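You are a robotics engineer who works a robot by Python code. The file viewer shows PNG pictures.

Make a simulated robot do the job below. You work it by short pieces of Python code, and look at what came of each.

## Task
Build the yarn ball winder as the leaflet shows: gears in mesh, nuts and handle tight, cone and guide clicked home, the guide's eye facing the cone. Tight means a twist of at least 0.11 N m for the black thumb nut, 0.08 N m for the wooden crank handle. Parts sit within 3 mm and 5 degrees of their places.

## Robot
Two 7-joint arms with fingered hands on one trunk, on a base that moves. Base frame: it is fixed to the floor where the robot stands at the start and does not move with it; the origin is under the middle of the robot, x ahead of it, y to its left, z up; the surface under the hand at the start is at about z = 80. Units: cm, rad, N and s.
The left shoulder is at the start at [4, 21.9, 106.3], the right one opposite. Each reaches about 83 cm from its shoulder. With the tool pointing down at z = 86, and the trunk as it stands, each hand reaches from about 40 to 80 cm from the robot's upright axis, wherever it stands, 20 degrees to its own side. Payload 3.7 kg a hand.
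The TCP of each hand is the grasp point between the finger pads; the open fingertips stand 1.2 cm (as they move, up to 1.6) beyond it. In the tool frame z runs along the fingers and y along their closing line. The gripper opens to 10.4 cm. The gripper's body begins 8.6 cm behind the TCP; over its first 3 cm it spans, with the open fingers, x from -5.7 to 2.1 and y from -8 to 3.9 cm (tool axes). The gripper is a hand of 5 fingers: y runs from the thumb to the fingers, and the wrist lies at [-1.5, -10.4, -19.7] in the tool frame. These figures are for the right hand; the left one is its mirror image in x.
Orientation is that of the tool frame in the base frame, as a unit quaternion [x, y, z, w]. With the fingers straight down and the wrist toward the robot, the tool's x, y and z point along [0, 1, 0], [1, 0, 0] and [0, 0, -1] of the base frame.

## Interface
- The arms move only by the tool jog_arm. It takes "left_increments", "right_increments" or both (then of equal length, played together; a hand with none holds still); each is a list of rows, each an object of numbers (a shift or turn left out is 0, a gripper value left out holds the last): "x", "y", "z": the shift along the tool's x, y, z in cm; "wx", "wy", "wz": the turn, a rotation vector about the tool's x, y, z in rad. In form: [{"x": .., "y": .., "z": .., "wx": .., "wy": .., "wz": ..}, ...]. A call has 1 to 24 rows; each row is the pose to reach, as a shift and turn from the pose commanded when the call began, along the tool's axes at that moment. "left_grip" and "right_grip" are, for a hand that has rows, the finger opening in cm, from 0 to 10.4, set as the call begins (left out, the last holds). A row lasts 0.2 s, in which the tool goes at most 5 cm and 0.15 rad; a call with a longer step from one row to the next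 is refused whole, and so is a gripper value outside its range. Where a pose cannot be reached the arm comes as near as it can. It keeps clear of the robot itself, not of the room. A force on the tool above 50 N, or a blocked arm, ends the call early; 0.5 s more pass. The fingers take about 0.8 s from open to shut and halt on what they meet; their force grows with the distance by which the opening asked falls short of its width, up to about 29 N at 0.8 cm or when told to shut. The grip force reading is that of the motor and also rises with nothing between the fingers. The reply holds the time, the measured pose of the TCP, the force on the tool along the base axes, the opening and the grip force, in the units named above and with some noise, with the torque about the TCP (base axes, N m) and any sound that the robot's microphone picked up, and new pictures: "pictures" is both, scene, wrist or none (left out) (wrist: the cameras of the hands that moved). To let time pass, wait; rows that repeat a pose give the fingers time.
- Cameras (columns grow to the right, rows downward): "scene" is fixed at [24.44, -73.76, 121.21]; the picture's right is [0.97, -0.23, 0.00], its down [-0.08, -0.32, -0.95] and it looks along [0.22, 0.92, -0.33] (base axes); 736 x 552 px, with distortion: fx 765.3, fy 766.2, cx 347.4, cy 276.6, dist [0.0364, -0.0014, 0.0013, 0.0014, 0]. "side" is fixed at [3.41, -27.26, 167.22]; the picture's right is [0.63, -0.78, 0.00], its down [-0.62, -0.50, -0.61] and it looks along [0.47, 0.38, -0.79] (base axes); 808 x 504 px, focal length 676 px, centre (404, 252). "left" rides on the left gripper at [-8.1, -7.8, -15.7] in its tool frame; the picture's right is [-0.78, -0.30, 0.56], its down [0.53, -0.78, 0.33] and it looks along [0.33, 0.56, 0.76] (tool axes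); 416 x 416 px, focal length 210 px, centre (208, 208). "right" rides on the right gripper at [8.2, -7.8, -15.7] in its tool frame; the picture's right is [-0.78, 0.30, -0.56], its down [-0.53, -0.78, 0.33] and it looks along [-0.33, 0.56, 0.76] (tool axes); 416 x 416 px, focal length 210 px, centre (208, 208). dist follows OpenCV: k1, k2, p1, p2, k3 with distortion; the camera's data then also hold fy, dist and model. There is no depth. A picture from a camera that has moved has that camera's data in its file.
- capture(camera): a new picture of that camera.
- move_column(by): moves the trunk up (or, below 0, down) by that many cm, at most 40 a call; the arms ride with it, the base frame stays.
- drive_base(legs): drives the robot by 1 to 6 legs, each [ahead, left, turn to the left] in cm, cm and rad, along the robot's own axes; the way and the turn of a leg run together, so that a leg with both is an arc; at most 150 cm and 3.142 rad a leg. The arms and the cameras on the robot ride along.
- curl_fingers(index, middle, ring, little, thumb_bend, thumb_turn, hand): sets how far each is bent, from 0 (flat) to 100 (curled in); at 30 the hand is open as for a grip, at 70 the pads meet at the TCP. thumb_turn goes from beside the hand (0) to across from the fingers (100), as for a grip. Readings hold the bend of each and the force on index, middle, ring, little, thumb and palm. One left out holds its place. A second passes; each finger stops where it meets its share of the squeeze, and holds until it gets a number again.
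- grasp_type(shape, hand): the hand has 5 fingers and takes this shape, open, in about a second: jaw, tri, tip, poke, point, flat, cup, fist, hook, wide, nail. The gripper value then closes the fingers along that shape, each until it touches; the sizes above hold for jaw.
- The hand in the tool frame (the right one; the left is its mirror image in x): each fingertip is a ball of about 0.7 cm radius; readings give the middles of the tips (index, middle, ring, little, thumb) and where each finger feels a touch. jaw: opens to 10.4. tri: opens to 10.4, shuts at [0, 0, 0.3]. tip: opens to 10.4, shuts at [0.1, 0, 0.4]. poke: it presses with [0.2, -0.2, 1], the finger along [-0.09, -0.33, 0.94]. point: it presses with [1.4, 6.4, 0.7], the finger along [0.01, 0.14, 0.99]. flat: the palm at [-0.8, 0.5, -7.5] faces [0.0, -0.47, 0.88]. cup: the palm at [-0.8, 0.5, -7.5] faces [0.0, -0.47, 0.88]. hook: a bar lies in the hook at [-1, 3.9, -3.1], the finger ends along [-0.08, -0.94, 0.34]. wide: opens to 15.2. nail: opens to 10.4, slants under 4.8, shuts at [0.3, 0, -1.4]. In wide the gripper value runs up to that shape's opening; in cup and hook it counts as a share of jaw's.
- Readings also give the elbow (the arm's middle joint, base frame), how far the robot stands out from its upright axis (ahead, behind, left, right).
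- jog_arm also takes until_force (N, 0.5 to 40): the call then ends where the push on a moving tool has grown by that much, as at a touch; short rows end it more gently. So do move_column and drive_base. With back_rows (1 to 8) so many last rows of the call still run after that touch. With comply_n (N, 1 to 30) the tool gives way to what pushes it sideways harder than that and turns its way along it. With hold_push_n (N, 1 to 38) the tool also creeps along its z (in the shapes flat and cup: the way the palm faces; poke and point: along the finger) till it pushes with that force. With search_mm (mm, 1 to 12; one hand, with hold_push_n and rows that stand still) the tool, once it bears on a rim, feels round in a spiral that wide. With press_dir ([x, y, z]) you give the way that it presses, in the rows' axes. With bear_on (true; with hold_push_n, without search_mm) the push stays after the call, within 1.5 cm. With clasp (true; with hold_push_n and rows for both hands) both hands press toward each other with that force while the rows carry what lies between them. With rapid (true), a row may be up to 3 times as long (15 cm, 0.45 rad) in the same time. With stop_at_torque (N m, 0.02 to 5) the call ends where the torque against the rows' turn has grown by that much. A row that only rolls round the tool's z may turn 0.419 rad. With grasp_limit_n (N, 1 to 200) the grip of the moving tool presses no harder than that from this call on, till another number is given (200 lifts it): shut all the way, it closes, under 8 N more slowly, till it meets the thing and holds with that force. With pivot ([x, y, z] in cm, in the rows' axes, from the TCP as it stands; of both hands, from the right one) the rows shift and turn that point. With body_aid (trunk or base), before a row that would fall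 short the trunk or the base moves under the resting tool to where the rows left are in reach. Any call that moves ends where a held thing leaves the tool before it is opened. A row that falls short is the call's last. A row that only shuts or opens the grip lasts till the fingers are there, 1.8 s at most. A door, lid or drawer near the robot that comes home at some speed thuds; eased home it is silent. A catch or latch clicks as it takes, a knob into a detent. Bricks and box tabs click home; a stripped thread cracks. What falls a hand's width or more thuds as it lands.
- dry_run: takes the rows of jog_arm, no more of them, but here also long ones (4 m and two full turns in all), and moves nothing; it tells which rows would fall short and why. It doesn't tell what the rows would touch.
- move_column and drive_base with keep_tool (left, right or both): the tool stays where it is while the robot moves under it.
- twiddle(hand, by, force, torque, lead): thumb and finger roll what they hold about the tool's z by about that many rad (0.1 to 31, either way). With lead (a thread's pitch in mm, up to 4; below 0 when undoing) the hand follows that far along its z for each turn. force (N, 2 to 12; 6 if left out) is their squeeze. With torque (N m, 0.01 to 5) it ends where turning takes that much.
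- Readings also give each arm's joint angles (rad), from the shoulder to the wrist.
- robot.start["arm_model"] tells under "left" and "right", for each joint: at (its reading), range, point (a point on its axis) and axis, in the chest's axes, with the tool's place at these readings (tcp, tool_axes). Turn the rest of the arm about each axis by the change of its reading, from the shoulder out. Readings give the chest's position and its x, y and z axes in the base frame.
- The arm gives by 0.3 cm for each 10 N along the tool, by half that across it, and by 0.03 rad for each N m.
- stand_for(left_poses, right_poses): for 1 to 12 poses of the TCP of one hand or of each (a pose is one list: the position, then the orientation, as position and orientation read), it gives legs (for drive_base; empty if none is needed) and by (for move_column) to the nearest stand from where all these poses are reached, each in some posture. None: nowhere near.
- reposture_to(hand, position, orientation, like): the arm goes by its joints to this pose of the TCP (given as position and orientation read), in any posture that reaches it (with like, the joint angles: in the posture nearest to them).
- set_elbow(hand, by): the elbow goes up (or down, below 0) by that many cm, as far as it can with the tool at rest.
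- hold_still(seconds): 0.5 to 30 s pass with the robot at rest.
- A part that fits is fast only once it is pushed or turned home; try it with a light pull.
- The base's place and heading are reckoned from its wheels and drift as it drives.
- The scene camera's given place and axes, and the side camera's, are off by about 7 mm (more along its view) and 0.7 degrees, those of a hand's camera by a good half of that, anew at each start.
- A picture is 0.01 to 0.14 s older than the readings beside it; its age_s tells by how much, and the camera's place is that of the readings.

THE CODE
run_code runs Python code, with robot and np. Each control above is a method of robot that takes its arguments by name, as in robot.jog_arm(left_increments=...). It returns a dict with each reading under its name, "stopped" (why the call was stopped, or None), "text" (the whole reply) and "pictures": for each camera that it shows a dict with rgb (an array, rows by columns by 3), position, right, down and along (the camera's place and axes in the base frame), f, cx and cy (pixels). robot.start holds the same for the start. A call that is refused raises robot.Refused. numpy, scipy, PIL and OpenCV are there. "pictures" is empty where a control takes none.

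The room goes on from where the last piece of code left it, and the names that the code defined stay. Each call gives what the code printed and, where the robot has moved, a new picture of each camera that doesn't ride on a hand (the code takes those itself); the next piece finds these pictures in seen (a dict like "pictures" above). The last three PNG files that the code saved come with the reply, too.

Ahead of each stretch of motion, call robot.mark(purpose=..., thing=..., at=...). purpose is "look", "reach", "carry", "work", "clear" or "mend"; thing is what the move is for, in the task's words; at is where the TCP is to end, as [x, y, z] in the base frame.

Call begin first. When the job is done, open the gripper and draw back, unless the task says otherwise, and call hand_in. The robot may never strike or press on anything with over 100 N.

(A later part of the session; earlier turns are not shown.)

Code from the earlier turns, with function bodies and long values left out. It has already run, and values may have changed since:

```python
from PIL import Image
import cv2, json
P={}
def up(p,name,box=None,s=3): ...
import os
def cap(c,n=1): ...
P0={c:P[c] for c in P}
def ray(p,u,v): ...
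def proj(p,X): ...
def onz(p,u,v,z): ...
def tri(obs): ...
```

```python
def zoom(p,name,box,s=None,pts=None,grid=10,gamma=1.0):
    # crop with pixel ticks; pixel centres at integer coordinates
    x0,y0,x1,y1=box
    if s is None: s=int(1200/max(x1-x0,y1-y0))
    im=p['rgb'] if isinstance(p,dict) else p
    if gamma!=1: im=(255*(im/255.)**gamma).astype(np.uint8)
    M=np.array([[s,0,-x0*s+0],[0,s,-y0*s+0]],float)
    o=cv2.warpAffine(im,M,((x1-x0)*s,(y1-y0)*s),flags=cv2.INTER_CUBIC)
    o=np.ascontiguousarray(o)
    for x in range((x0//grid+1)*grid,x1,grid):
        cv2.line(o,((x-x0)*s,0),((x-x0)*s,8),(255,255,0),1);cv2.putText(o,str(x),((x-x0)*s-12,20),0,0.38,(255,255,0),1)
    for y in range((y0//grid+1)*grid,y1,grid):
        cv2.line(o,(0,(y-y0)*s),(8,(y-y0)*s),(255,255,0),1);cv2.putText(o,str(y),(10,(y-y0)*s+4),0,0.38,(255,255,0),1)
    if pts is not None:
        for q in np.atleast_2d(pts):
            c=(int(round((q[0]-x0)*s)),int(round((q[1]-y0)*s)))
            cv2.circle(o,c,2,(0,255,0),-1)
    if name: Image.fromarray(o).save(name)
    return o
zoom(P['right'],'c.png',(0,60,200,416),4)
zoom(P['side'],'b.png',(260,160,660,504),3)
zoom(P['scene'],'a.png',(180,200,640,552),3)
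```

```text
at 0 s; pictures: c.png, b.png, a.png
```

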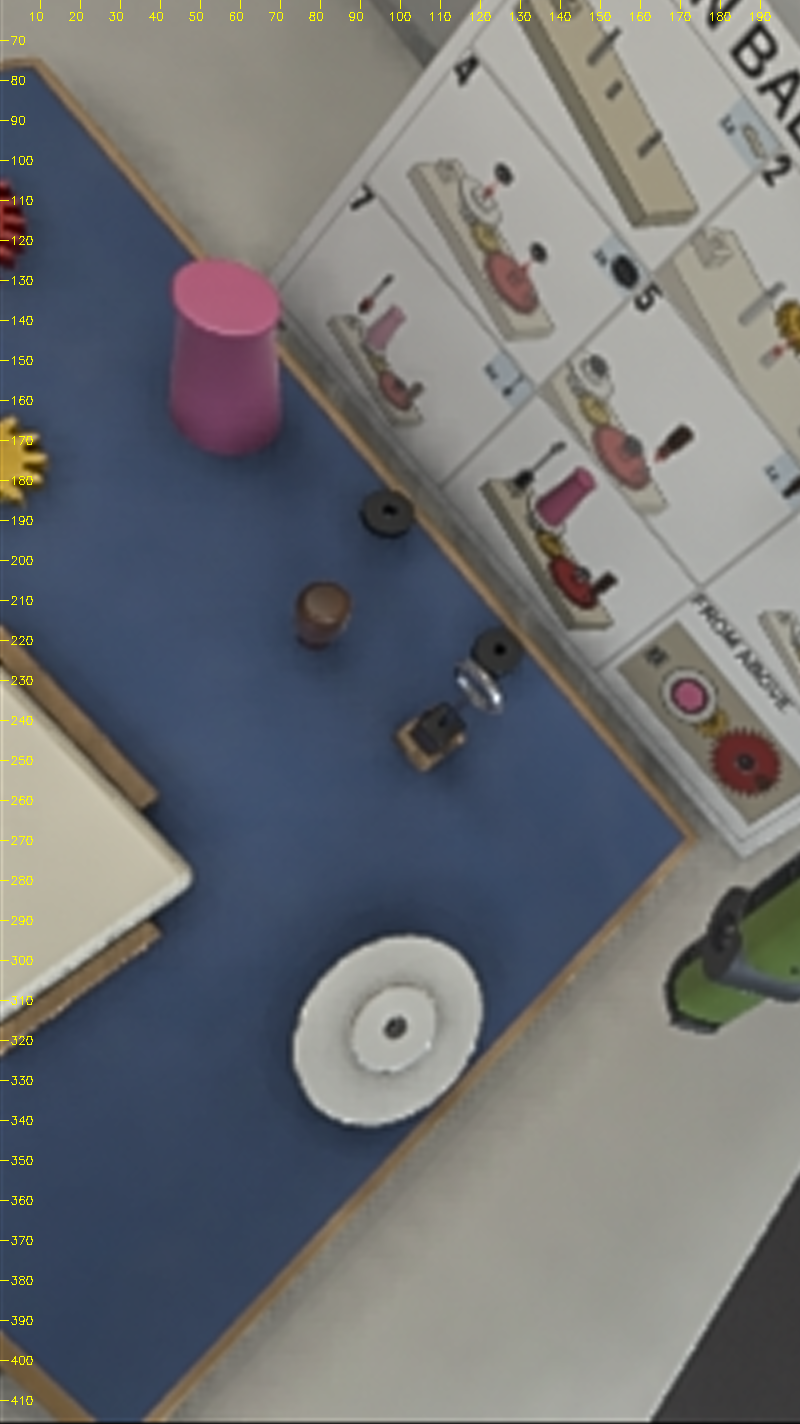

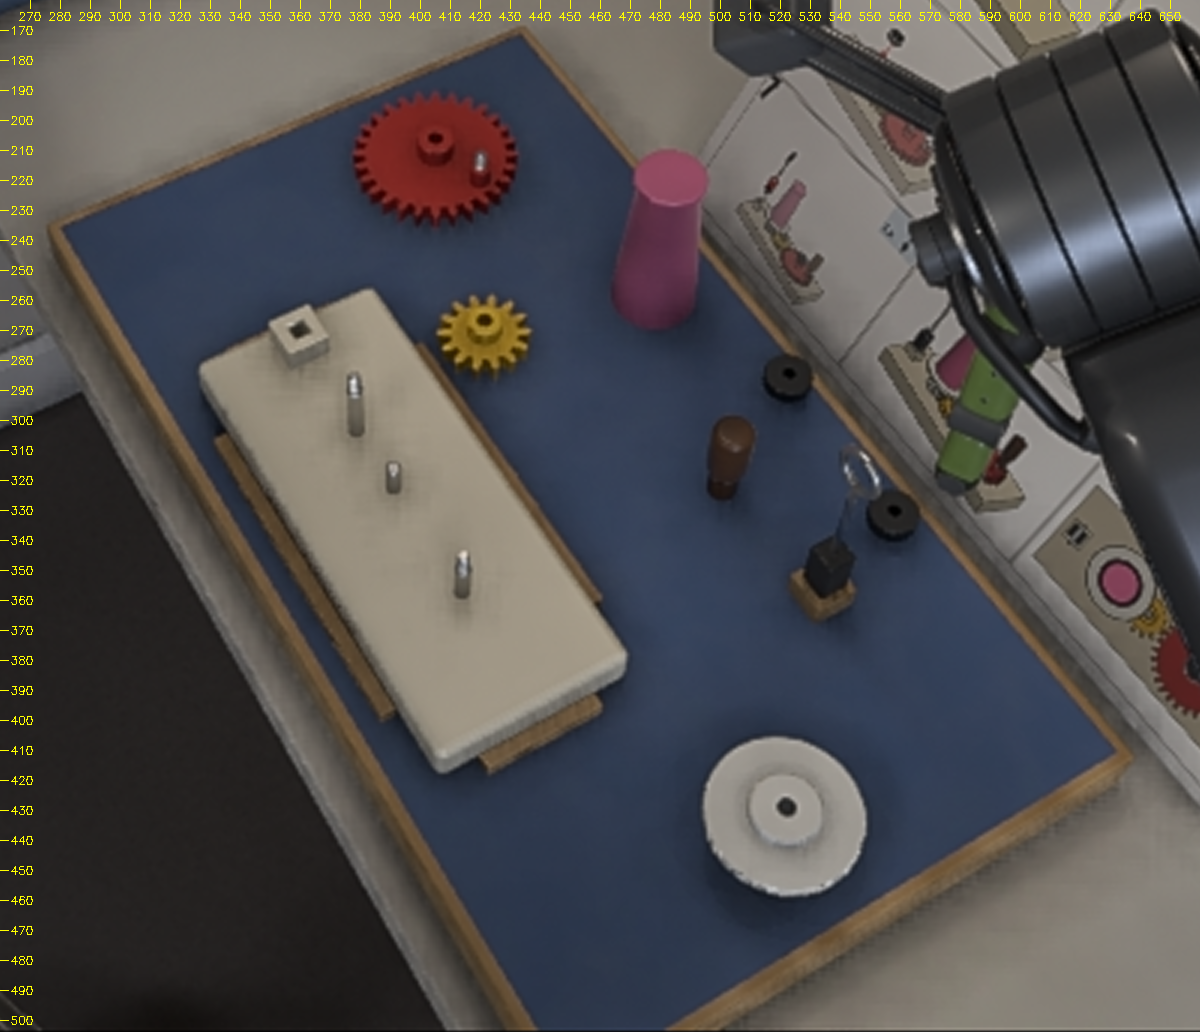

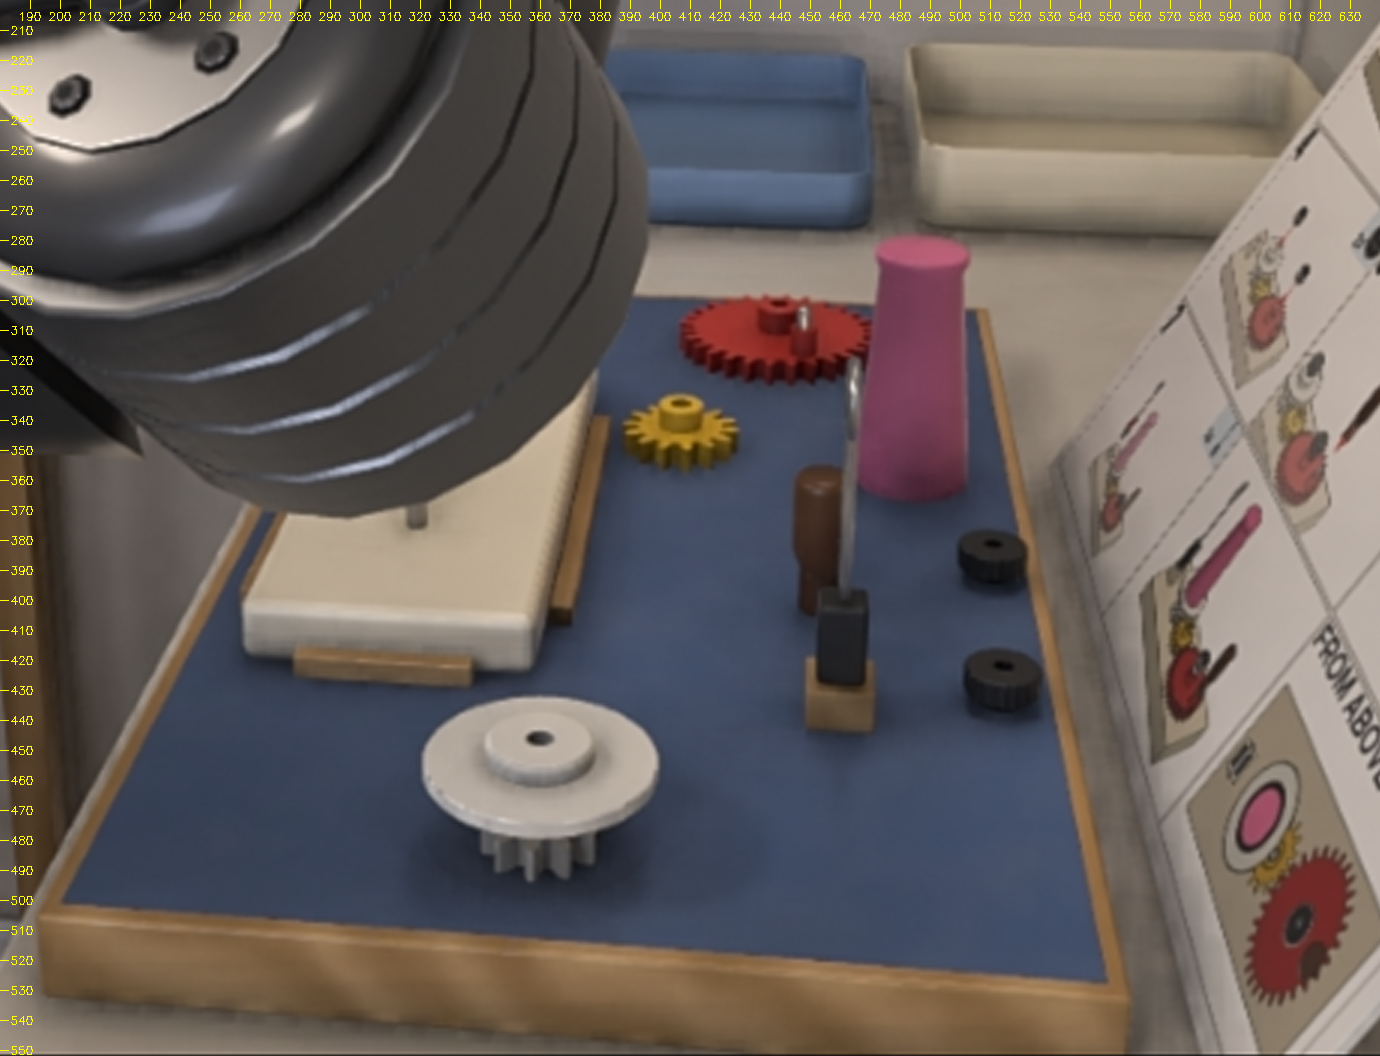

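```python
from scipy.spatial.transform import Rotation as Rot
from scipy.optimize import least_squares
np.set_printoptions(precision=2,suppress=True,linewidth=160)
VIEWS={}  # name -> (cam, picture)
for c in P0: VIEWS[c+'0']=(c,P0[c])
OBS={
'scene0':dict(white=(360,446),yellow=(407,334.3),red=(439.7,300.7),nut1=(511,381.3),nut2=(514.3,422),cone=(487.7,284.3),mNR=(549,526.7),mNL=(200.7,501.3),mFR=(506,303.3),pin3b=(319,374.7),leafTL=(681.2,152.8),stud=(448,303)),
'side0':dict(white=(522.2,428.8),yellow=(421.7,266.7),red=(405,206),nut1=(523,284.3),nut2=(558,330),cone=(483.7,219),mNR=(632,410),mFR=(433,172),mFL=(280.7,237),pin3b=(414,357.3),sock=(360,269.7),pin1t=(378,285.8),pin1b=(378.7,303.2),leafTL=(589.8,66.6),stud=(420.2,211.5)),
'right0':dict(white=(98.75,316.75),nut1=(97.25,187.5),nut2=(124.75,222.5),cone=(56.5,134.25),mNR=(171.5,269),mFR=(9,76.75),leafTL=(156.2,12.6)),
'left0':dict(red=(283.7,197.8),yellow=(354.3,202.5),nut1=(403.7,129.8),cone=(351.5,131.2),mFR=(256.8,174),mFL=(268.2,299.2),sock=(346,253.5),pin1t=(395.3,245.7),pin1b=(392,251),stud=(297,189.3)),
}
CAL={c:np.zeros(6) for c in ['scene','side','left','right']}
def corr(cam,p,c=None):
    c=CAL[cam] if c is None else c
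    A=np.stack([p['right'],p['down'],p['along']],1)
    U,_,Vt=np.linalg.svd(A);A=U@Vt
    q=dict(p); q['position']=np.array(p['position'])+A@c[:3]
    B=A@Rot.from_rotvec(c[3:]).as_matrix()
    q['right'],q['down'],q['along']=B.T
    if cam!='scene':
        q['cx']=p['cx']-0.5;q['cy']=p['cy']-0.5
    return q
EXTRA=[]
def ba(verbose=True):
    cams=list(CAL); names=sorted({k for o in OBS.values() for k in o})
    X0={}
    for n in names:
        ob=[(corr(*VIEWS[v]),*OBS[v][n]) for v in OBS if n in OBS[v]]
        X0[n]=tri(ob)[0] if len(ob)>1 else onz(*ob[0],83)
    hv=[v for v in OBS if VIEWS[v][0] in('left','right')]
    x0=np.concatenate([CAL[c] for c in cams]+[X0[n] for n in names]+[np.zeros(6*len(hv))])
    def unpack(x):
        C={c:x[6*i:6*i+6] for i,c in enumerate(cams)}
        X={n:x[24+3*i:27+3*i] for i,n in enumerate(names)}
        o=24+3*len(names)
        D={v:x[o+6*i:o+6*i+6] for i,v in enumerate(hv)}
        return C,X,D
    def res(x,detail=False):
        C,X,D=unpack(x);r=[];dd={}
        for c in cams:
            if c in('scene','side'): s=np.array([.5,.5,.9,.008,.008,.008])
            else: s=np.array([.28,.28,.45,.0045,.0045,.0045])
            r+=list(C[c]/s)
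        for v in hv: r+=list(D[v]/np.array([.04,.04,.04,.0012,.0012,.0012]))
        for v,o in OBS.items():
            cam,p=VIEWS[v];q=corr(cam,p,C[cam]+D.get(v,0))
            ns=list(o);e=np.atleast_2d(proj(q,[X[n] for n in ns]))-np.array([o[n] for n in ns])
            r+=list(e.ravel()/0.4)
            for n,ee in zip(ns,e): dd[v,n]=ee
        for f in EXTRA: r+=list(np.atleast_1d(f(X)))
        return dd if detail else np.array(r)
    s=least_squares(res,x0,loss='soft_l1',f_scale=2)
    C,X,D=unpack(s.x)
    for c in cams: CAL[c]=C[c].copy()
    cov=np.linalg.pinv(s.jac.T@s.jac);sd=np.sqrt(np.diag(cov))
    if verbose:
        for c in cams: print(c,C[c][:3],np.degrees(C[c][3:]))
        for i,n in enumerate(names): print(n,X[n],sd[24+3*i:27+3*i])
        for k,e in res(s.x,True).items():
            if np.linalg.norm(e)>0.8: print('res',k,e)
    return X
EXTRA.append(lambda X:[(X['mNR'][2]-X[k][2])/.03 for k in('mNL','mFR','mFL')]+[(X['nut1'][2]-X['nut2'][2])/.03,(X['pin1b'][2]-X['pin3b'][2])/.05]+list((X['pin1t']-X['pin1b'])[:2]/.05))
X=ba()
```

```text
scene [ 0.14 -0.04 -0.  ] [0.35 0.33 0.63]
side [-0.11 -0.03  0.77] [-0.14  0.22  0.07]
left [0.01 0.15 0.62] [-0.11 -0.14 -0.08]
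right [ 0.3   0.06 -0.44] [ 0.04 -0.31  0.12]
cone [60.26  3.38 91.88] [0.34 0.25 0.41]
leafTL [ 82.48   2.06 106.08] [0.5  0.27 0.36]
mFL [44.21 30.49 82.31] [0.31 0.4  0.47]
mFR [70.92 20.06 82.32] [0.44 0.34 0.47]
mNL [ 25.66 -16.57  82.31] [0.27 0.36 0.47]
mNR [ 52.53 -27.06  82.31] [0.31 0.31 0.47]
nut1 [59.7  -5.07 83.65] [0.35 0.25 0.46]
nut2 [ 56.13 -13.22  83.65] [0.32 0.26 0.46]
pin1b [43.15  9.05 84.73] [0.28 0.26 0.46]
pin1t [43.15  9.06 89.13] [0.28 0.26 0.43]
pin3b [39.44 -0.32 84.73] [0.27 0.24 0.46]
red [60.05 17.74 84.68] [0.37 0.32 0.47]
sock [45.29 14.43 85.98] [0.3  0.29 0.47]
stud [60.   14.67 85.47] [0.36 0.3  0.46]
white [ 39.46 -17.48  86.02] [0.26 0.26 0.44]
yellow [52.33  8.39 84.43] [0.32 0.27 0.46]
res ('side0', 'mFR') [ 0.79 -0.21]
res ('left0', 'stud') [-0.41 -0.9 ]
at 0 s; pictures: none, as the robot has not moved
```

```python
def V(name): return corr(*VIEWS[name])
def ortho(q,c,half,e1=(1,0,0),e2=(0,-1,0),px=600,gamma=1.0,ticks=True):
    # plane through c; picture right=e1, down=e2
    c=np.array(c,float);e1=np.array(e1,float);e2=np.array(e2,float)
    g=(np.arange(px)-px/2)*2*half/px
    G=c+g[None,:,None]*e1+g[:,None,None]*e2
    uv=proj(q,G.reshape(-1,3)).reshape(px,px,2).astype(np.float32)
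    o=cv2.remap(q['rgb'],uv[...,0],uv[...,1],cv2.INTER_CUBIC)
    if gamma!=1:o=(255*(o/255.)**gamma).astype(np.uint8)
    o=np.ascontiguousarray(o)
    if ticks:
        s=px/2/half
        for i in range(-int(half),int(half)+1):
            for j in range(-int(half),int(half)+1):
                cv2.circle(o,(int(round(px/2+i*s)),int(round(px/2+j*s))),2 if i==j==0 else 1,(0,255,0),-1)
    return o
def vert(q,c,half,**k):
    d=np.array(c)-q['position'];d[2]=0;d/=np.linalg.norm(d)
    return ortho(q,c,half,e1=(d[1],-d[0],0),e2=(0,0,-1),**k)
def save(name,rows):
    Image.fromarray(np.vstack([np.hstack(r) for r in rows])).save(name)
S=V('scene0');D=V('side0');L=V('left0');Rr=V('right0')
zm=82.31
save('a.png',[[vert(S,[*X['white'][:2],zm+2],4,px=480),vert(S,[*X['yellow'][:2],zm+1],4,px=480),vert(S,[*X['red'][:2],zm+1],5,px=480)],
 [vert(S,[*X['nut2'][:2],zm+1],2.5,px=480,gamma=.6),vert(S,[*X['cone'][:2],zm+5],6,px=480),vert(D,[*X['pin1b'][:2],84.73+2],3,px=480)]])
save('b.png',[[ortho(D,[*X['white'][:2],85.2],5,px=480),ortho(D,[*X['yellow'][:2],83.2],4,px=480),ortho(D,[*X['red'][:2],83.3],6,px=480)],
[ortho(Rr,[*X['white'][:2],85.2],5,px=480),ortho(L,[*X['yellow'][:2],83.2],4,px=480),ortho(L,[*X['red'][:2],83.3],6,px=480)]])
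hd=tri([(S,453.5,360),(D,504.5,304),(Rr,80.8,210.7)]);print('handle top',hd)
gd=tri([(S,461.5,398.3),(D,537.5,343),(Rr,110.8,239.3)]);print('guide block top',gd)
ey=tri([(S,464.5,333),(D,547,317.3),(Rr,119.8,231.5)]);print('eye',ey)
save('c.png',[[vert(S,[*hd[0][:2],zm+3],4,px=600,gamma=.7),vert(S,[*gd[0][:2],zm+6],7,px=600,gamma=.7)],[vert(D,[*hd[0][:2],zm+3],4,px=600,gamma=.7),vert(D,[*gd[0][:2],zm+6],7,px=600,gamma=.7)]])
```

```text
handle top (array([52.68, -5.85, 87.39]), [0.07, 0.05, 0.02])
guide block top (array([ 50.87, -12.57,  86.58]), [0.06, 0.06, 0.11])
eye (array([ 50.75, -12.75,  93.41]), [0.01, 0.02, 0.01])
at 0 s; pictures: a.png, b.png, c.png
```

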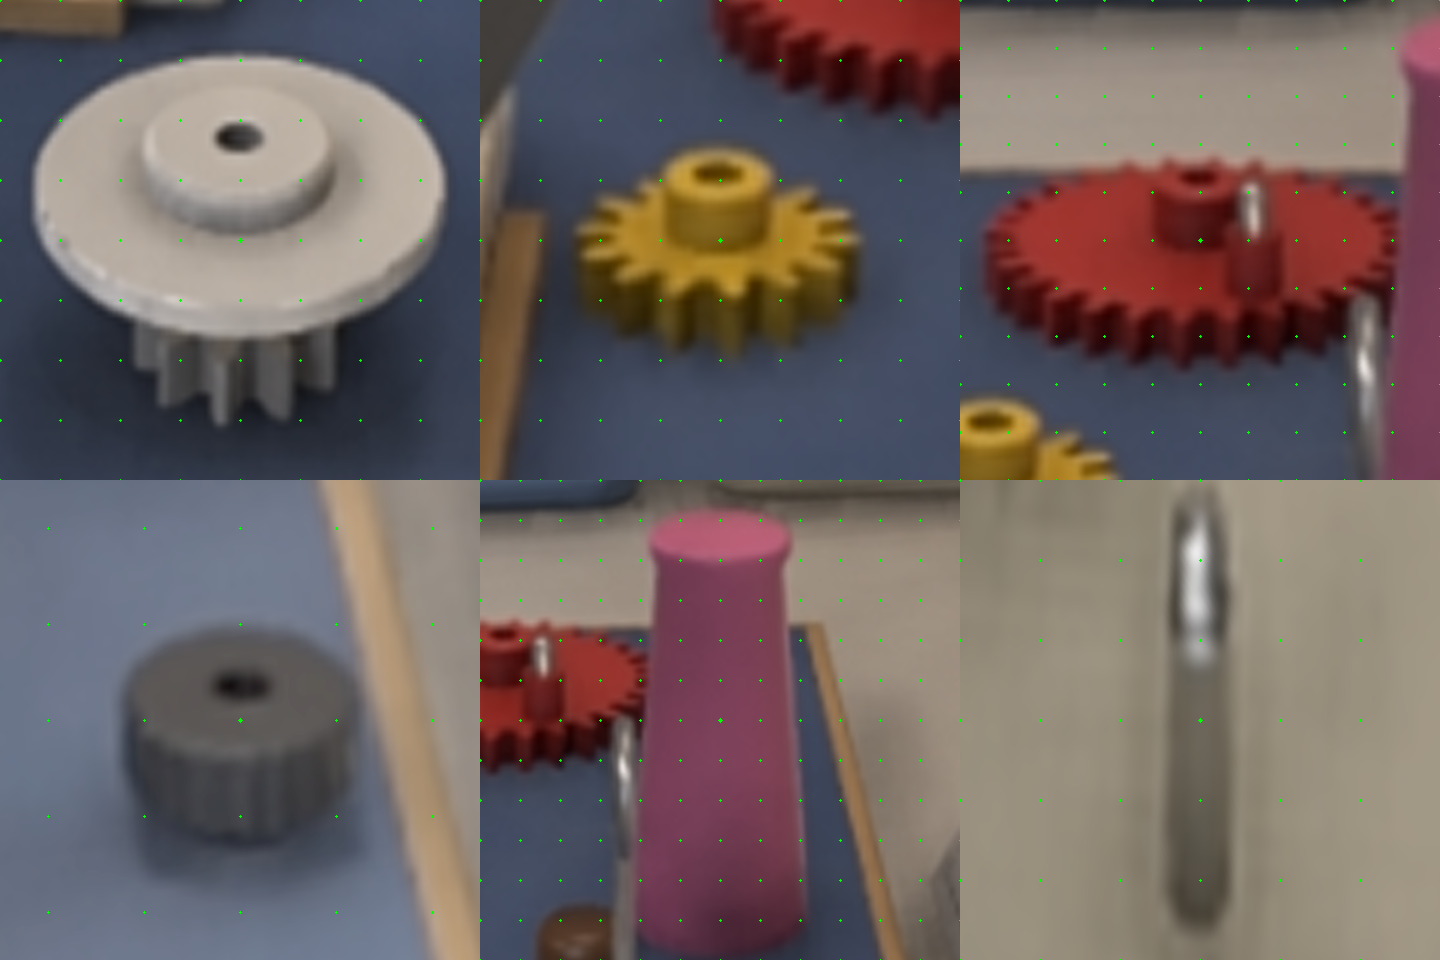

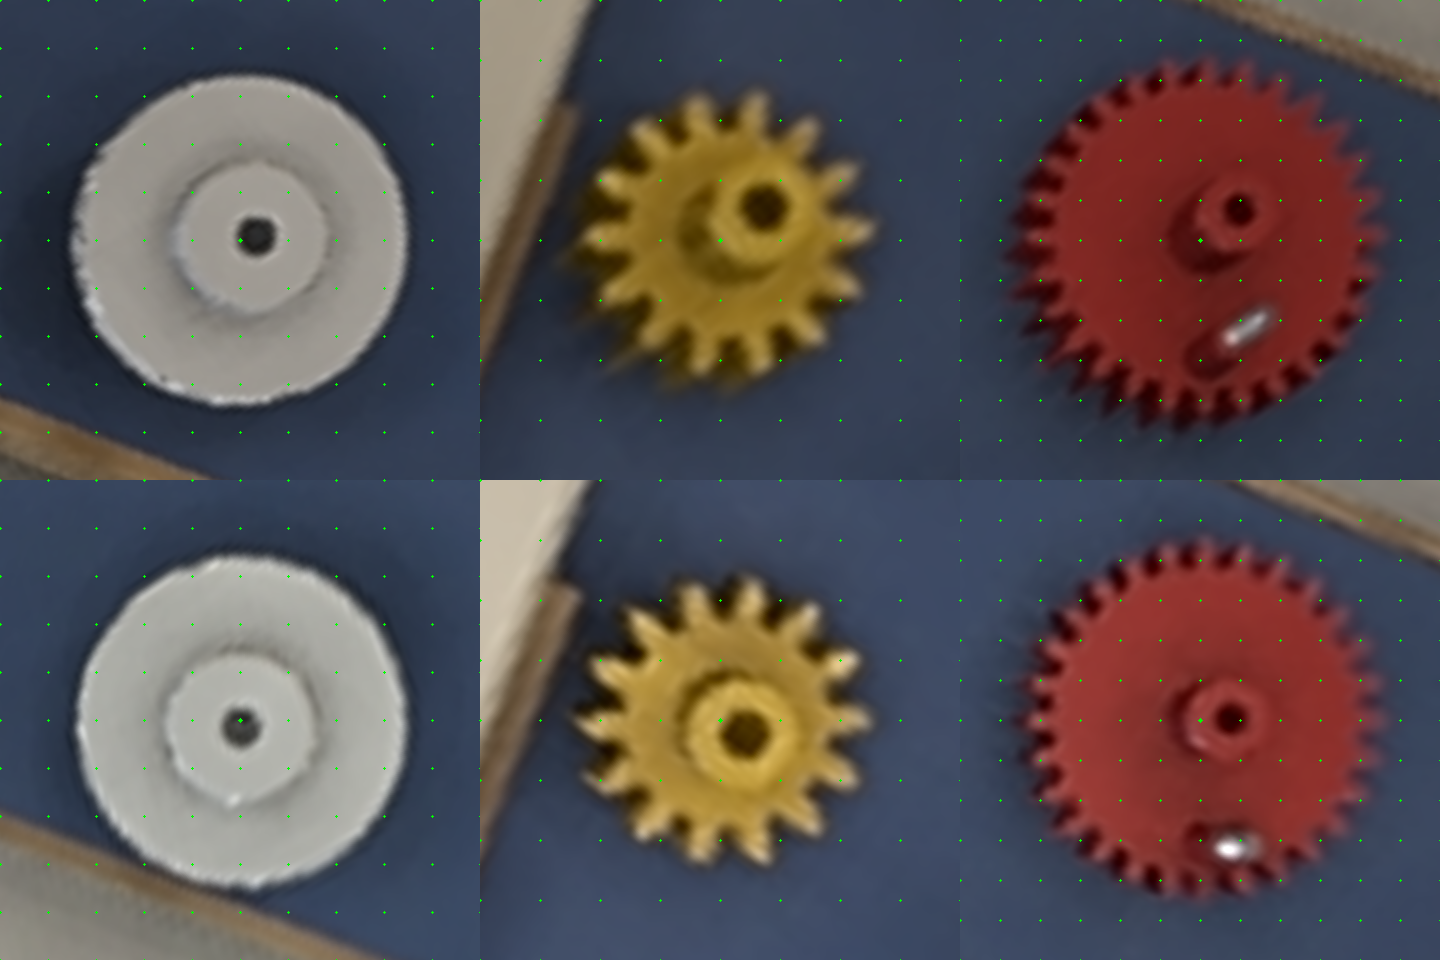

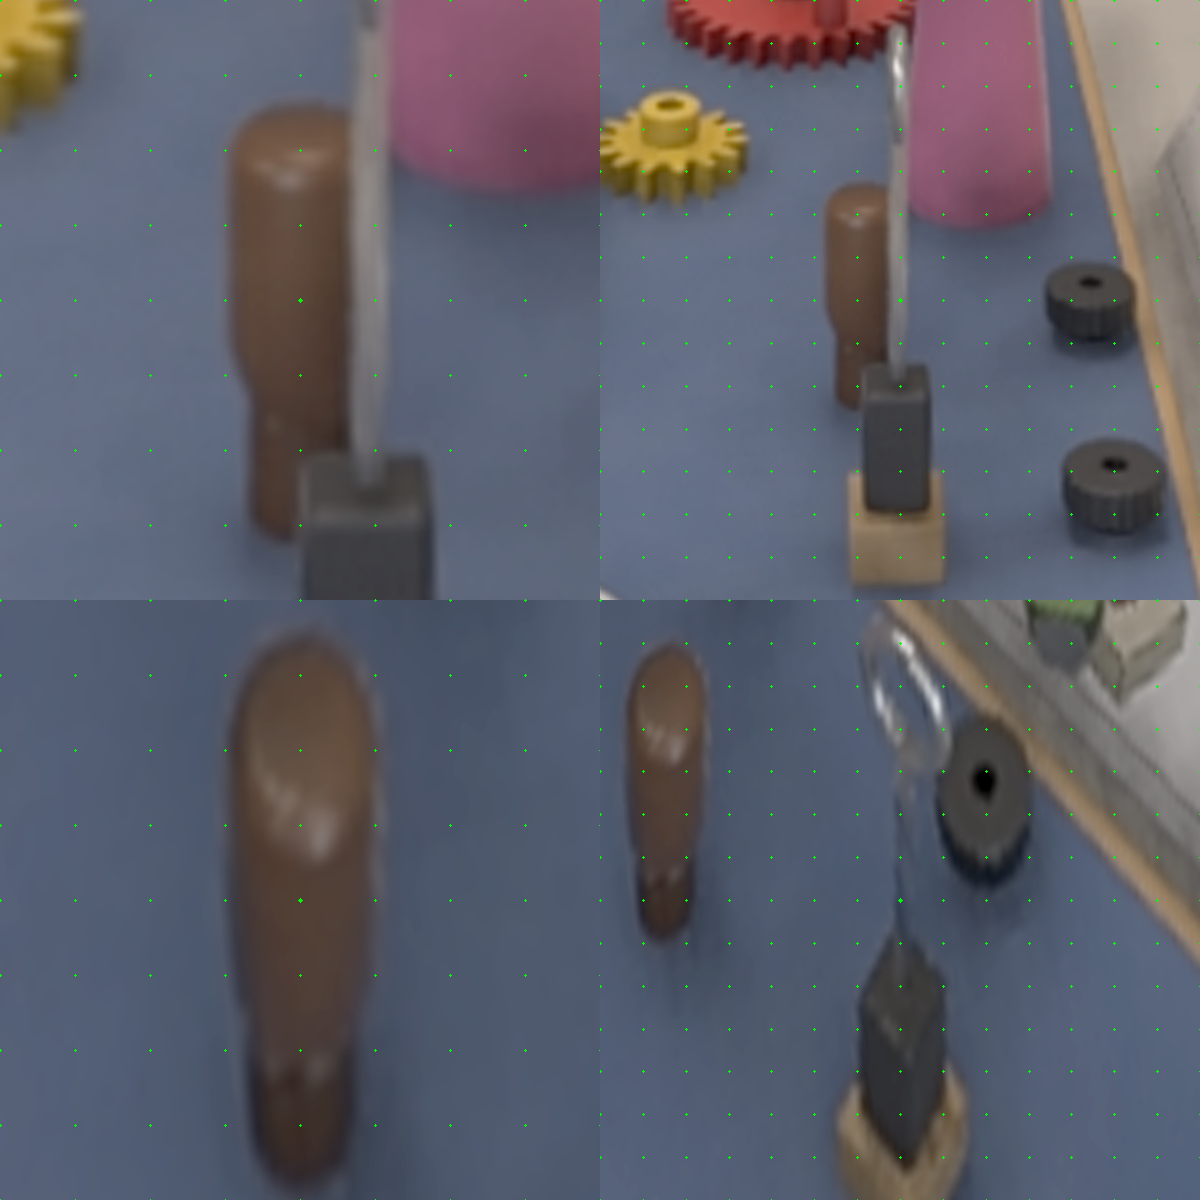

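```python
# grid crossings of the leaflet (col,row) -> pixels
def cr(X_,Y_,x0,y0,s): return (x0+X_/s-.5,y0+Y_/s-.5)
sc={(0,0):cr(516,135,520,140,3.5),(0,1):cr(352,352,520,140,3.5),(0,2):cr(194,562,520,140,3.5),(2,1):cr(592,655,520,140,3.5),(2,2):cr(366,925,520,140,3.5),(3,2):cr(512,1232,520,140,3.5),(2,3):cr(163,1170,520,140,3.5),(1,3):cr(98,928,520,140,3.5),(1,1):cr(452,476,520,140,3.5)}
rc={(0,0):cr(442,150,50,0,4.5),(0,1):cr(306,328,50,0,4.5),(0,2):cr(188,478,50,0,4.5),(1,1):cr(512,577,50,0,4.5),(2,2):cr(565,932,50,0,4.5),(2,3):cr(449,1028,50,0,4.5),(1,3):cr(274,817,50,0,4.5),(3,3):cr(612,1217,50,0,4.5)}
def rect(p,d,name):
    src=np.array(list(d.values()),float);dst=np.array([(60+k[0]*440,60+k[1]*340) for k in d],float)
    H,_=cv2.findHomography(src,dst)
    Image.fromarray(cv2.warpPerspective(p['rgb'],H,(1440,1140),flags=cv2.INTER_CUBIC)).save(name)
rect(P0['scene'],sc,'a.png');rect(P0['right'],rc,'b.png')
zoom(P0['side'],'c.png',(590,310,680,410),10)
```

```text
at 0 s; pictures: a.png, b.png, c.png
```

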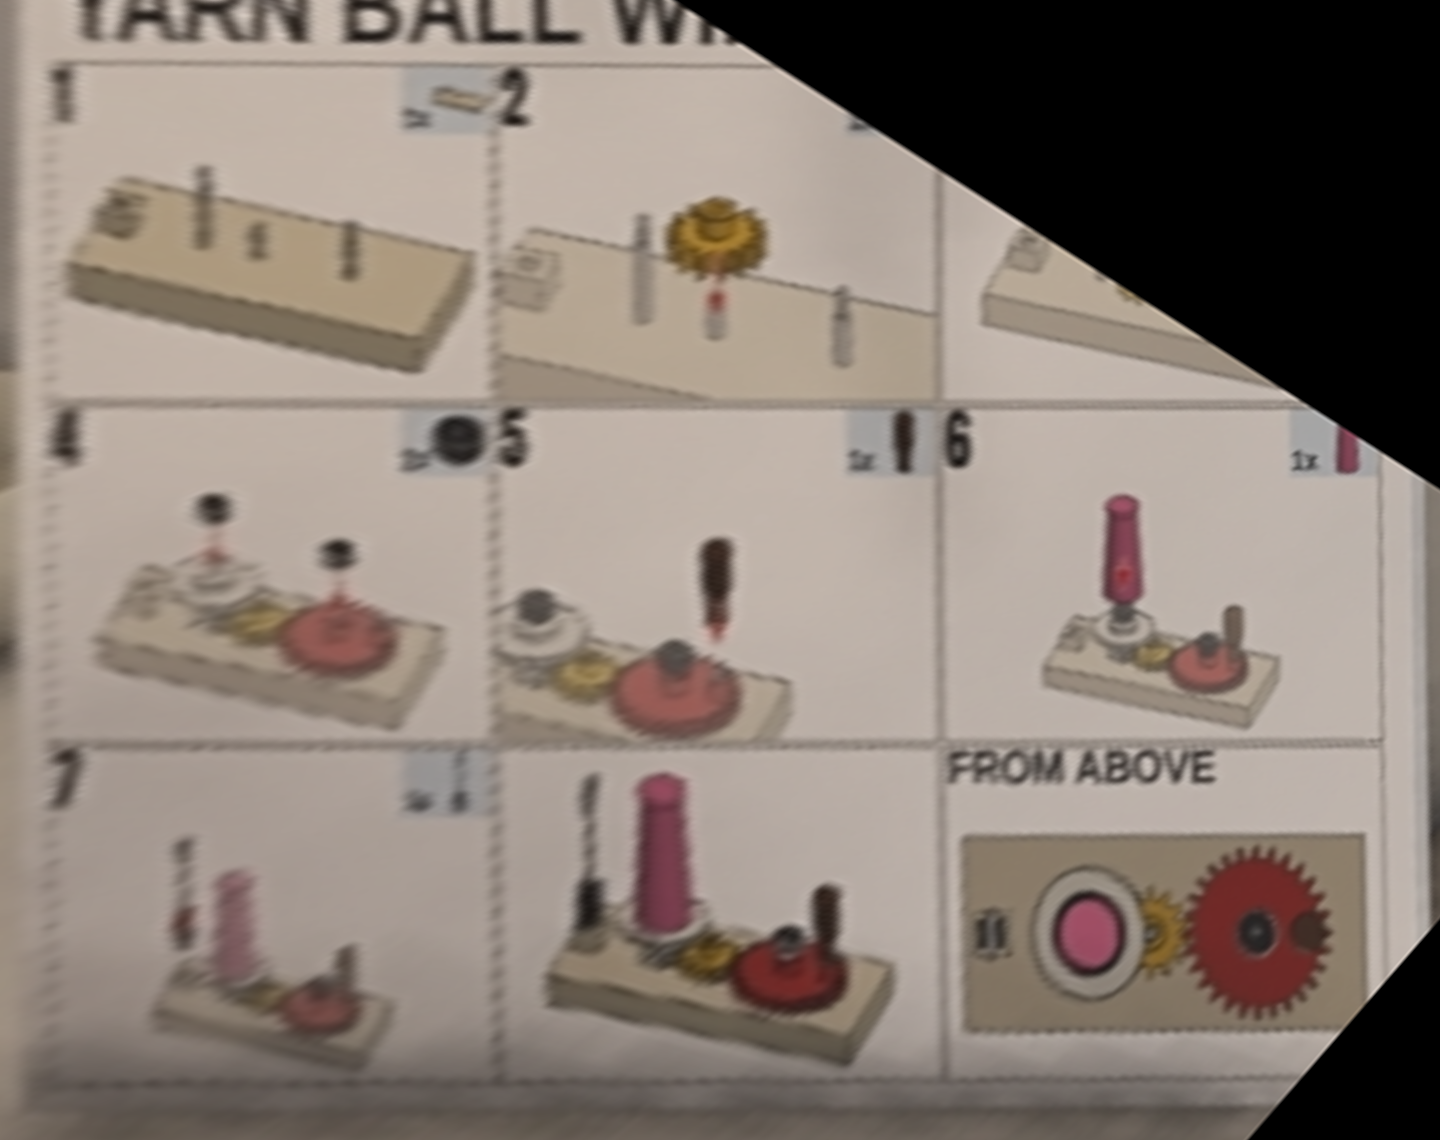

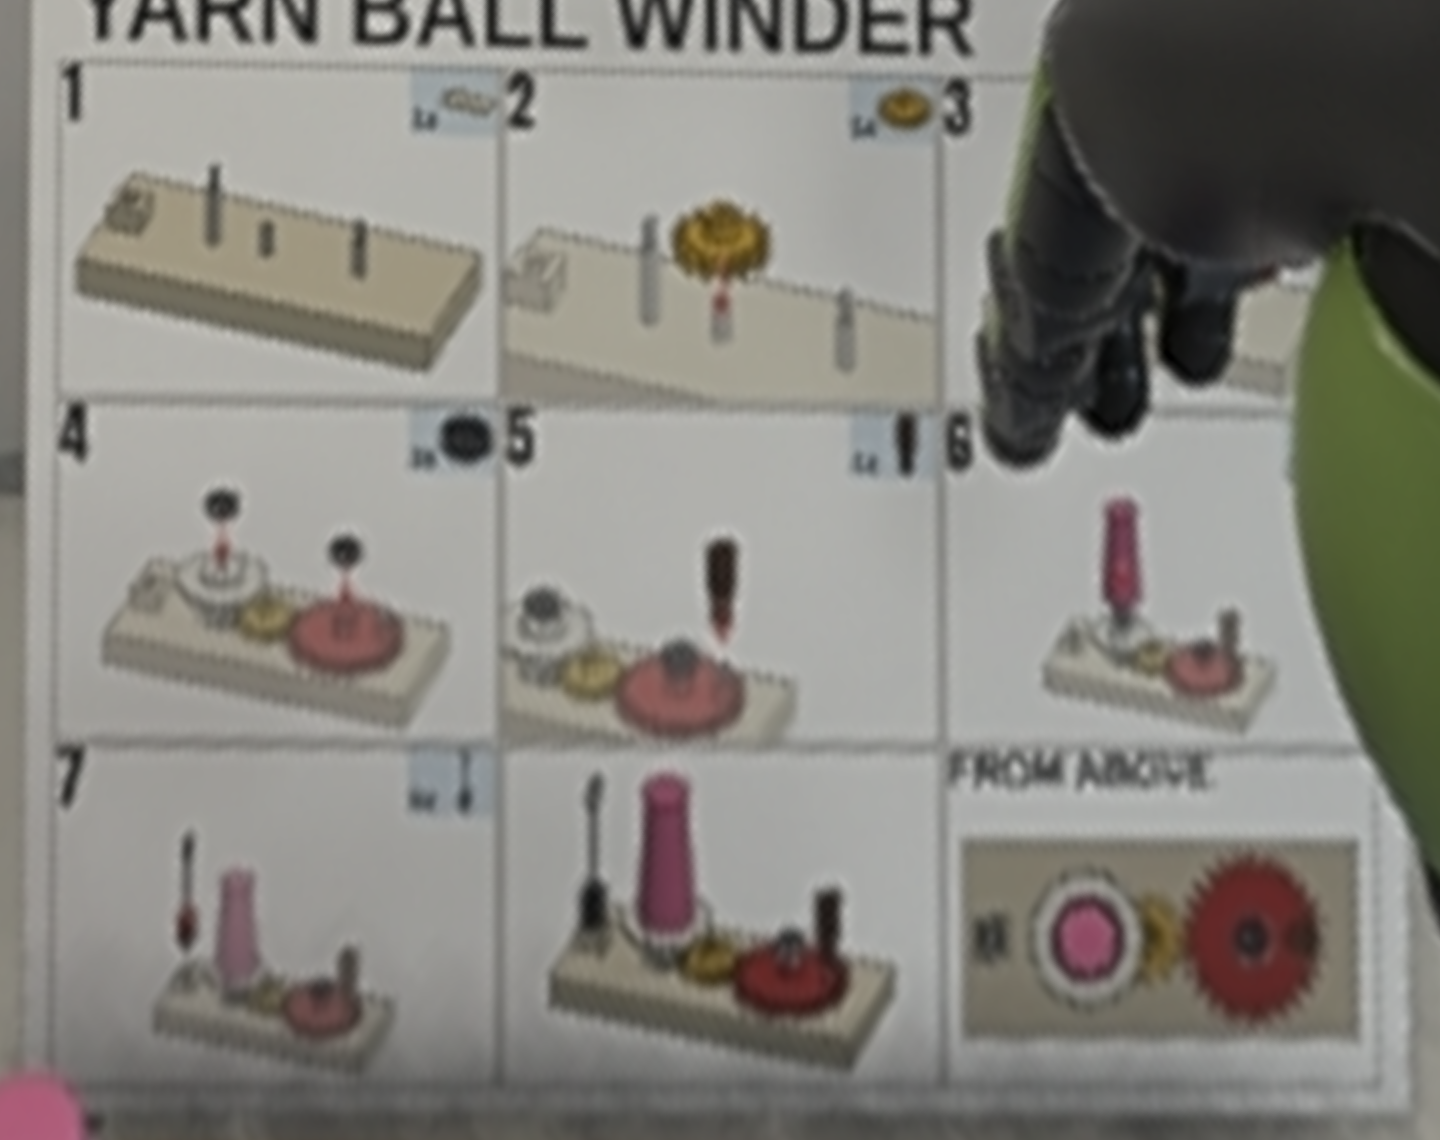

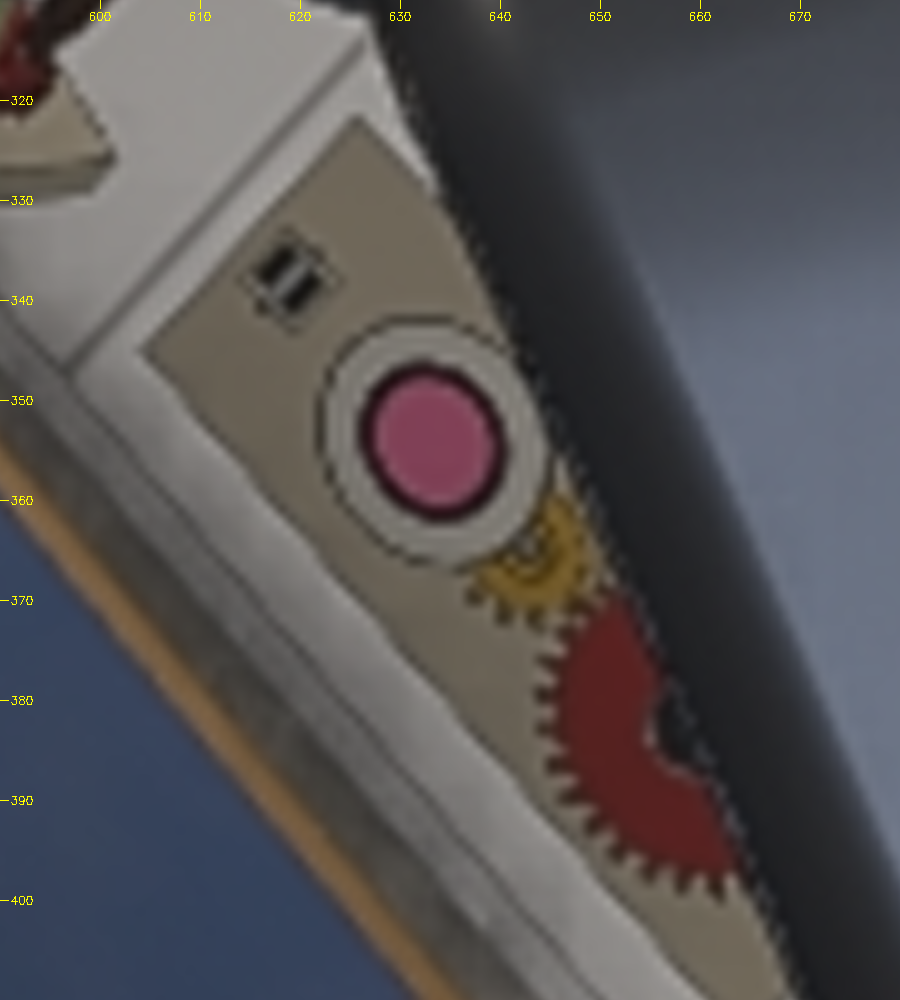

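```python
AM=robot.start['arm_model']
def fk(h,q,full=False):
    m=AM[h];R=np.eye(3);t=np.zeros(3);pts=[];axs=[]
    for i in range(7):
        p=np.array(m['point'][i]);a=np.array(m['axis'][i]);a=a/np.linalg.norm(a)
        pts.append(R@p+t);axs.append(R@a)
        Ri=Rot.from_rotvec(a*(q[i]-m['at'][i])).as_matrix()
        t=t+R@(p-Ri@p);R=R@Ri
    pos=R@np.array(m['tcp'])+t;Rt=R@np.array(m['tool_axes']).T
    return (pos,Rt,np.array(pts),np.array(axs)) if full else (pos,Rt)
def Rdown(psi,tilt_y=0,tilt_x=0):
    c,s=np.cos(np.radians(psi)),np.sin(np.radians(psi))
    R=np.array([[-s,c,0],[c,s,0],[0,0,-1.]]).T
    return R@Rot.from_euler('yx',[tilt_y,tilt_x],degrees=True).as_matrix()
def ik(h,p,R,q0=None,chest=(0.27,0.02,106.25),w=0.3):
    m=AM[h];rg=np.array(m['range']);q0=np.array(m['at'] if q0 is None else q0)
    q0=np.clip(q0,rg[:,0]+1e-3,rg[:,1]-1e-3)
    p=np.array(p)-np.array(chest);mid=rg.mean(1);hw=(rg[:,1]-rg[:,0])/2
    def r(q):
        a,b=fk(h,q)
        return np.concatenate([(a-p),30*Rot.from_matrix(b@R.T).as_rotvec(),w*((q-mid)/hw)**3,0.05*(q-q0)])
    s=least_squares(r,q0,bounds=(rg[:,0],rg[:,1]))
    e=np.linalg.norm(r(s.x)[:6]);mg=np.minimum(s.x-rg[:,0],rg[:,1]-s.x)
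    return s.x,e,mg,fk(h,s.x,True)[2][3]+np.array(chest)
ea=(X['mFR']-X['mFL']+X['mNR']-X['mNL']);ea[2]=0;ea/=np.linalg.norm(ea);eb=np.array([-ea[1],ea[0],0]);print(np.degrees(np.arctan2(ea[1],ea[0])))
pin2=X['pin1b']+(X['pin3b']-X['pin1b'])*3.6/9.9
for h,n,p in [('left','yellow',[52.3,8.4,84.3]),('left','pin2',[*pin2[:2],86.7]),('left','pin3',[39.4,-.3,87]),('left','red',[60,17.7,84.5]),('right','white',[39.5,-17.5,86]),('right','pin1',[43.15,9,89]),('right','pin3',[39.4,-.3,88]),('right','nut1',[59.7,-5,83.4])]:
    for psi in ([0,-25,-50,-75] if h=='left' else [0,25,50,75]):
        q,e,mg,el=ik(h,p,Rdown(psi))
        print(h,n,psi,q,'err %.2f'%e,'margin %.2f j%d'%(mg.min(),mg.argmin()),el)
```

```text
-21.32918091600232
left yellow 0 [ 1.49  0.57 -1.55  1.86  0.88 -1.4   1.34] err 0.00 margin 0.61 j5 [ 31.73  37.44 104.29]
left yellow -25 [ 1.34  0.66 -1.34  1.84  0.98 -1.21  0.76] err 0.00 margin 0.67 j3 [ 29.69  39.86 100.68]
left yellow -50 [ 1.25  0.67 -1.21  1.72  1.28 -1.12  0.11] err 0.00 margin 0.80 j3 [29.   40.18 98.91]
left yellow -75 [ 1.24  0.61 -1.14  1.51  1.59 -1.21 -0.51] err 0.00 margin 0.79 j5 [29.99 38.51 98.36]
left pin2 0 [ 1.74  0.53 -1.74  2.21  1.   -1.5   1.74] err 0.00 margin 0.30 j3 [ 32.13  36.15 110.82]
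left pin2 -25 [ 1.51  0.69 -1.51  2.22  0.97 -1.33  1.15] err 0.00 margin 0.29 j3 [ 29.78  40.56 105.04]
left pin2 -50 [ 1.35  0.76 -1.31  2.14  1.19 -1.17  0.51] err 0.00 margin 0.38 j3 [ 27.96  42.33 101.56]
left pin2 -75 [ 1.28  0.74 -1.21  1.98  1.52 -1.16 -0.13] err 0.00 margin 0.54 j3 [28.   41.85 99.98]
left pin3 0 [ 1.83  0.29 -1.79  2.16  1.08 -1.51  1.92] err 0.00 margin 0.35 j3 [ 34.07  29.2  113.9 ]
left pin3 -25 [ 1.62  0.48 -1.61  2.2   0.97 -1.37  1.37] err 0.00 margin 0.31 j3 [ 33.14  34.69 107.82]
left pin3 -50 [ 1.43  0.58 -1.41  2.15  1.1  -1.21  0.74] err 0.00 margin 0.36 j3 [ 31.47  37.67 102.94]
left pin3 -75 [ 1.34  0.59 -1.29  2.01  1.41 -1.15  0.08] err 0.00 margin 0.50 j3 [ 30.91  37.94 100.57]
left red 0 [ 1.37  0.68 -1.35  1.59  0.91 -1.26  0.94] err 0.00 margin 0.75 j5 [ 29.47  40.45 101.69]
left red -25 [ 1.27  0.72 -1.19  1.51  1.14 -1.12  0.32] err 0.00 margin 0.88 j5 [28.34 41.36 99.74]
left red -50 [ 1.24  0.67 -1.07  1.32  1.45 -1.16 -0.34] err 0.00 margin 0.84 j5 [28.97 40.21 98.87]
left red -75 [ 1.3   0.56 -1.06  1.03  1.7  -1.36 -0.94] err 0.00 margin 0.65 j5 [31.17 37.17 99.76]
right white 0 [ 1.62  1.   -1.66  2.43 -2.22  1.44 -1.66] err 0.01 margin 0.09 j3 [ 22.75 -47.62 107.16]
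right white 25 [ 1.46  1.15 -1.47  2.37 -2.09  1.16 -2.26] err 0.01 margin 0.14 j3 [ 18.75 -50.07 104.9 ]
right white 50 [ 1.43  1.2  -1.43  2.24 -1.73  0.97 -2.94] err 0.00 margin 0.07 j6 [ 17.44 -50.71 104.71]
right white 75 [ 2.32  0.86 -2.57  2.3  -1.69  0.36 -3.  ] err 6.83 margin 0.00 j6 [ 21.05 -45.15 119.8 ]
right pin1 0 [ 1.91  0.02 -1.81  1.8  -1.93  1.41 -1.3 ] err 0.00 margin 0.43 j1 [ 34.14 -20.75 116.54]
right pin1 25 [ 1.8   0.18 -1.72  1.87 -2.03  1.23 -1.75] err 0.00 margin 0.58 j1 [ 34.84 -25.76 113.29]
right pin1 50 [ 1.73  0.29 -1.67  1.84 -1.9   1.   -2.32] err 0.00 margin 0.67 j3 [ 34.68 -29.07 111.03]
right pin1 75 [ 1.66  0.32 -1.61  1.73 -1.57  0.91 -3.  ] err 0.45 margin 0.00 j6 [ 34.7  -29.95 109.16]
right pin3 0 [ 1.94  0.3  -1.86  2.17 -2.    1.43 -1.2 ] err 0.00 margin 0.34 j3 [ 33.05 -29.32 117.06]
right pin3 25 [ 1.76  0.49 -1.71  2.22 -2.11  1.28 -1.73] err 0.00 margin 0.30 j3 [ 32.51 -35.1  111.57]
right pin3 50 [ 1.68  0.61 -1.63  2.16 -1.95  1.04 -2.33] err 0.00 margin 0.35 j3 [ 31.08 -38.45 109.07]
right pin3 75 [ 1.71  0.63 -1.69  2.04 -1.57  0.85 -3.  ] err 0.57 margin 0.00 j6 [ 30.66 -38.96 109.94]
right nut1 0 [ 1.63  0.36 -1.76  1.48 -2.12  1.16 -1.86] err 0.00 margin 0.74 j4 [ 34.39 -31.38 107.69]
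right nut1 25 [ 1.59  0.46 -1.71  1.46 -1.95  0.92 -2.42] err 0.00 margin 0.59 j6 [ 33.43 -34.1  106.7 ]
right nut1 50 [ 1.66  0.47 -1.82  1.41 -1.57  0.72 -3.  ] err 1.95 margin 0.00 j6 [ 33.11 -34.68 108.43]
right nut1 75 [ 1.94  0.39 -2.29  1.64 -1.57  0.3  -3.  ] err 10.48 margin 0.00 j6 [ 32.43 -32.72 115.77]
at 0 s; pictures: none, as the robot has not moved
```

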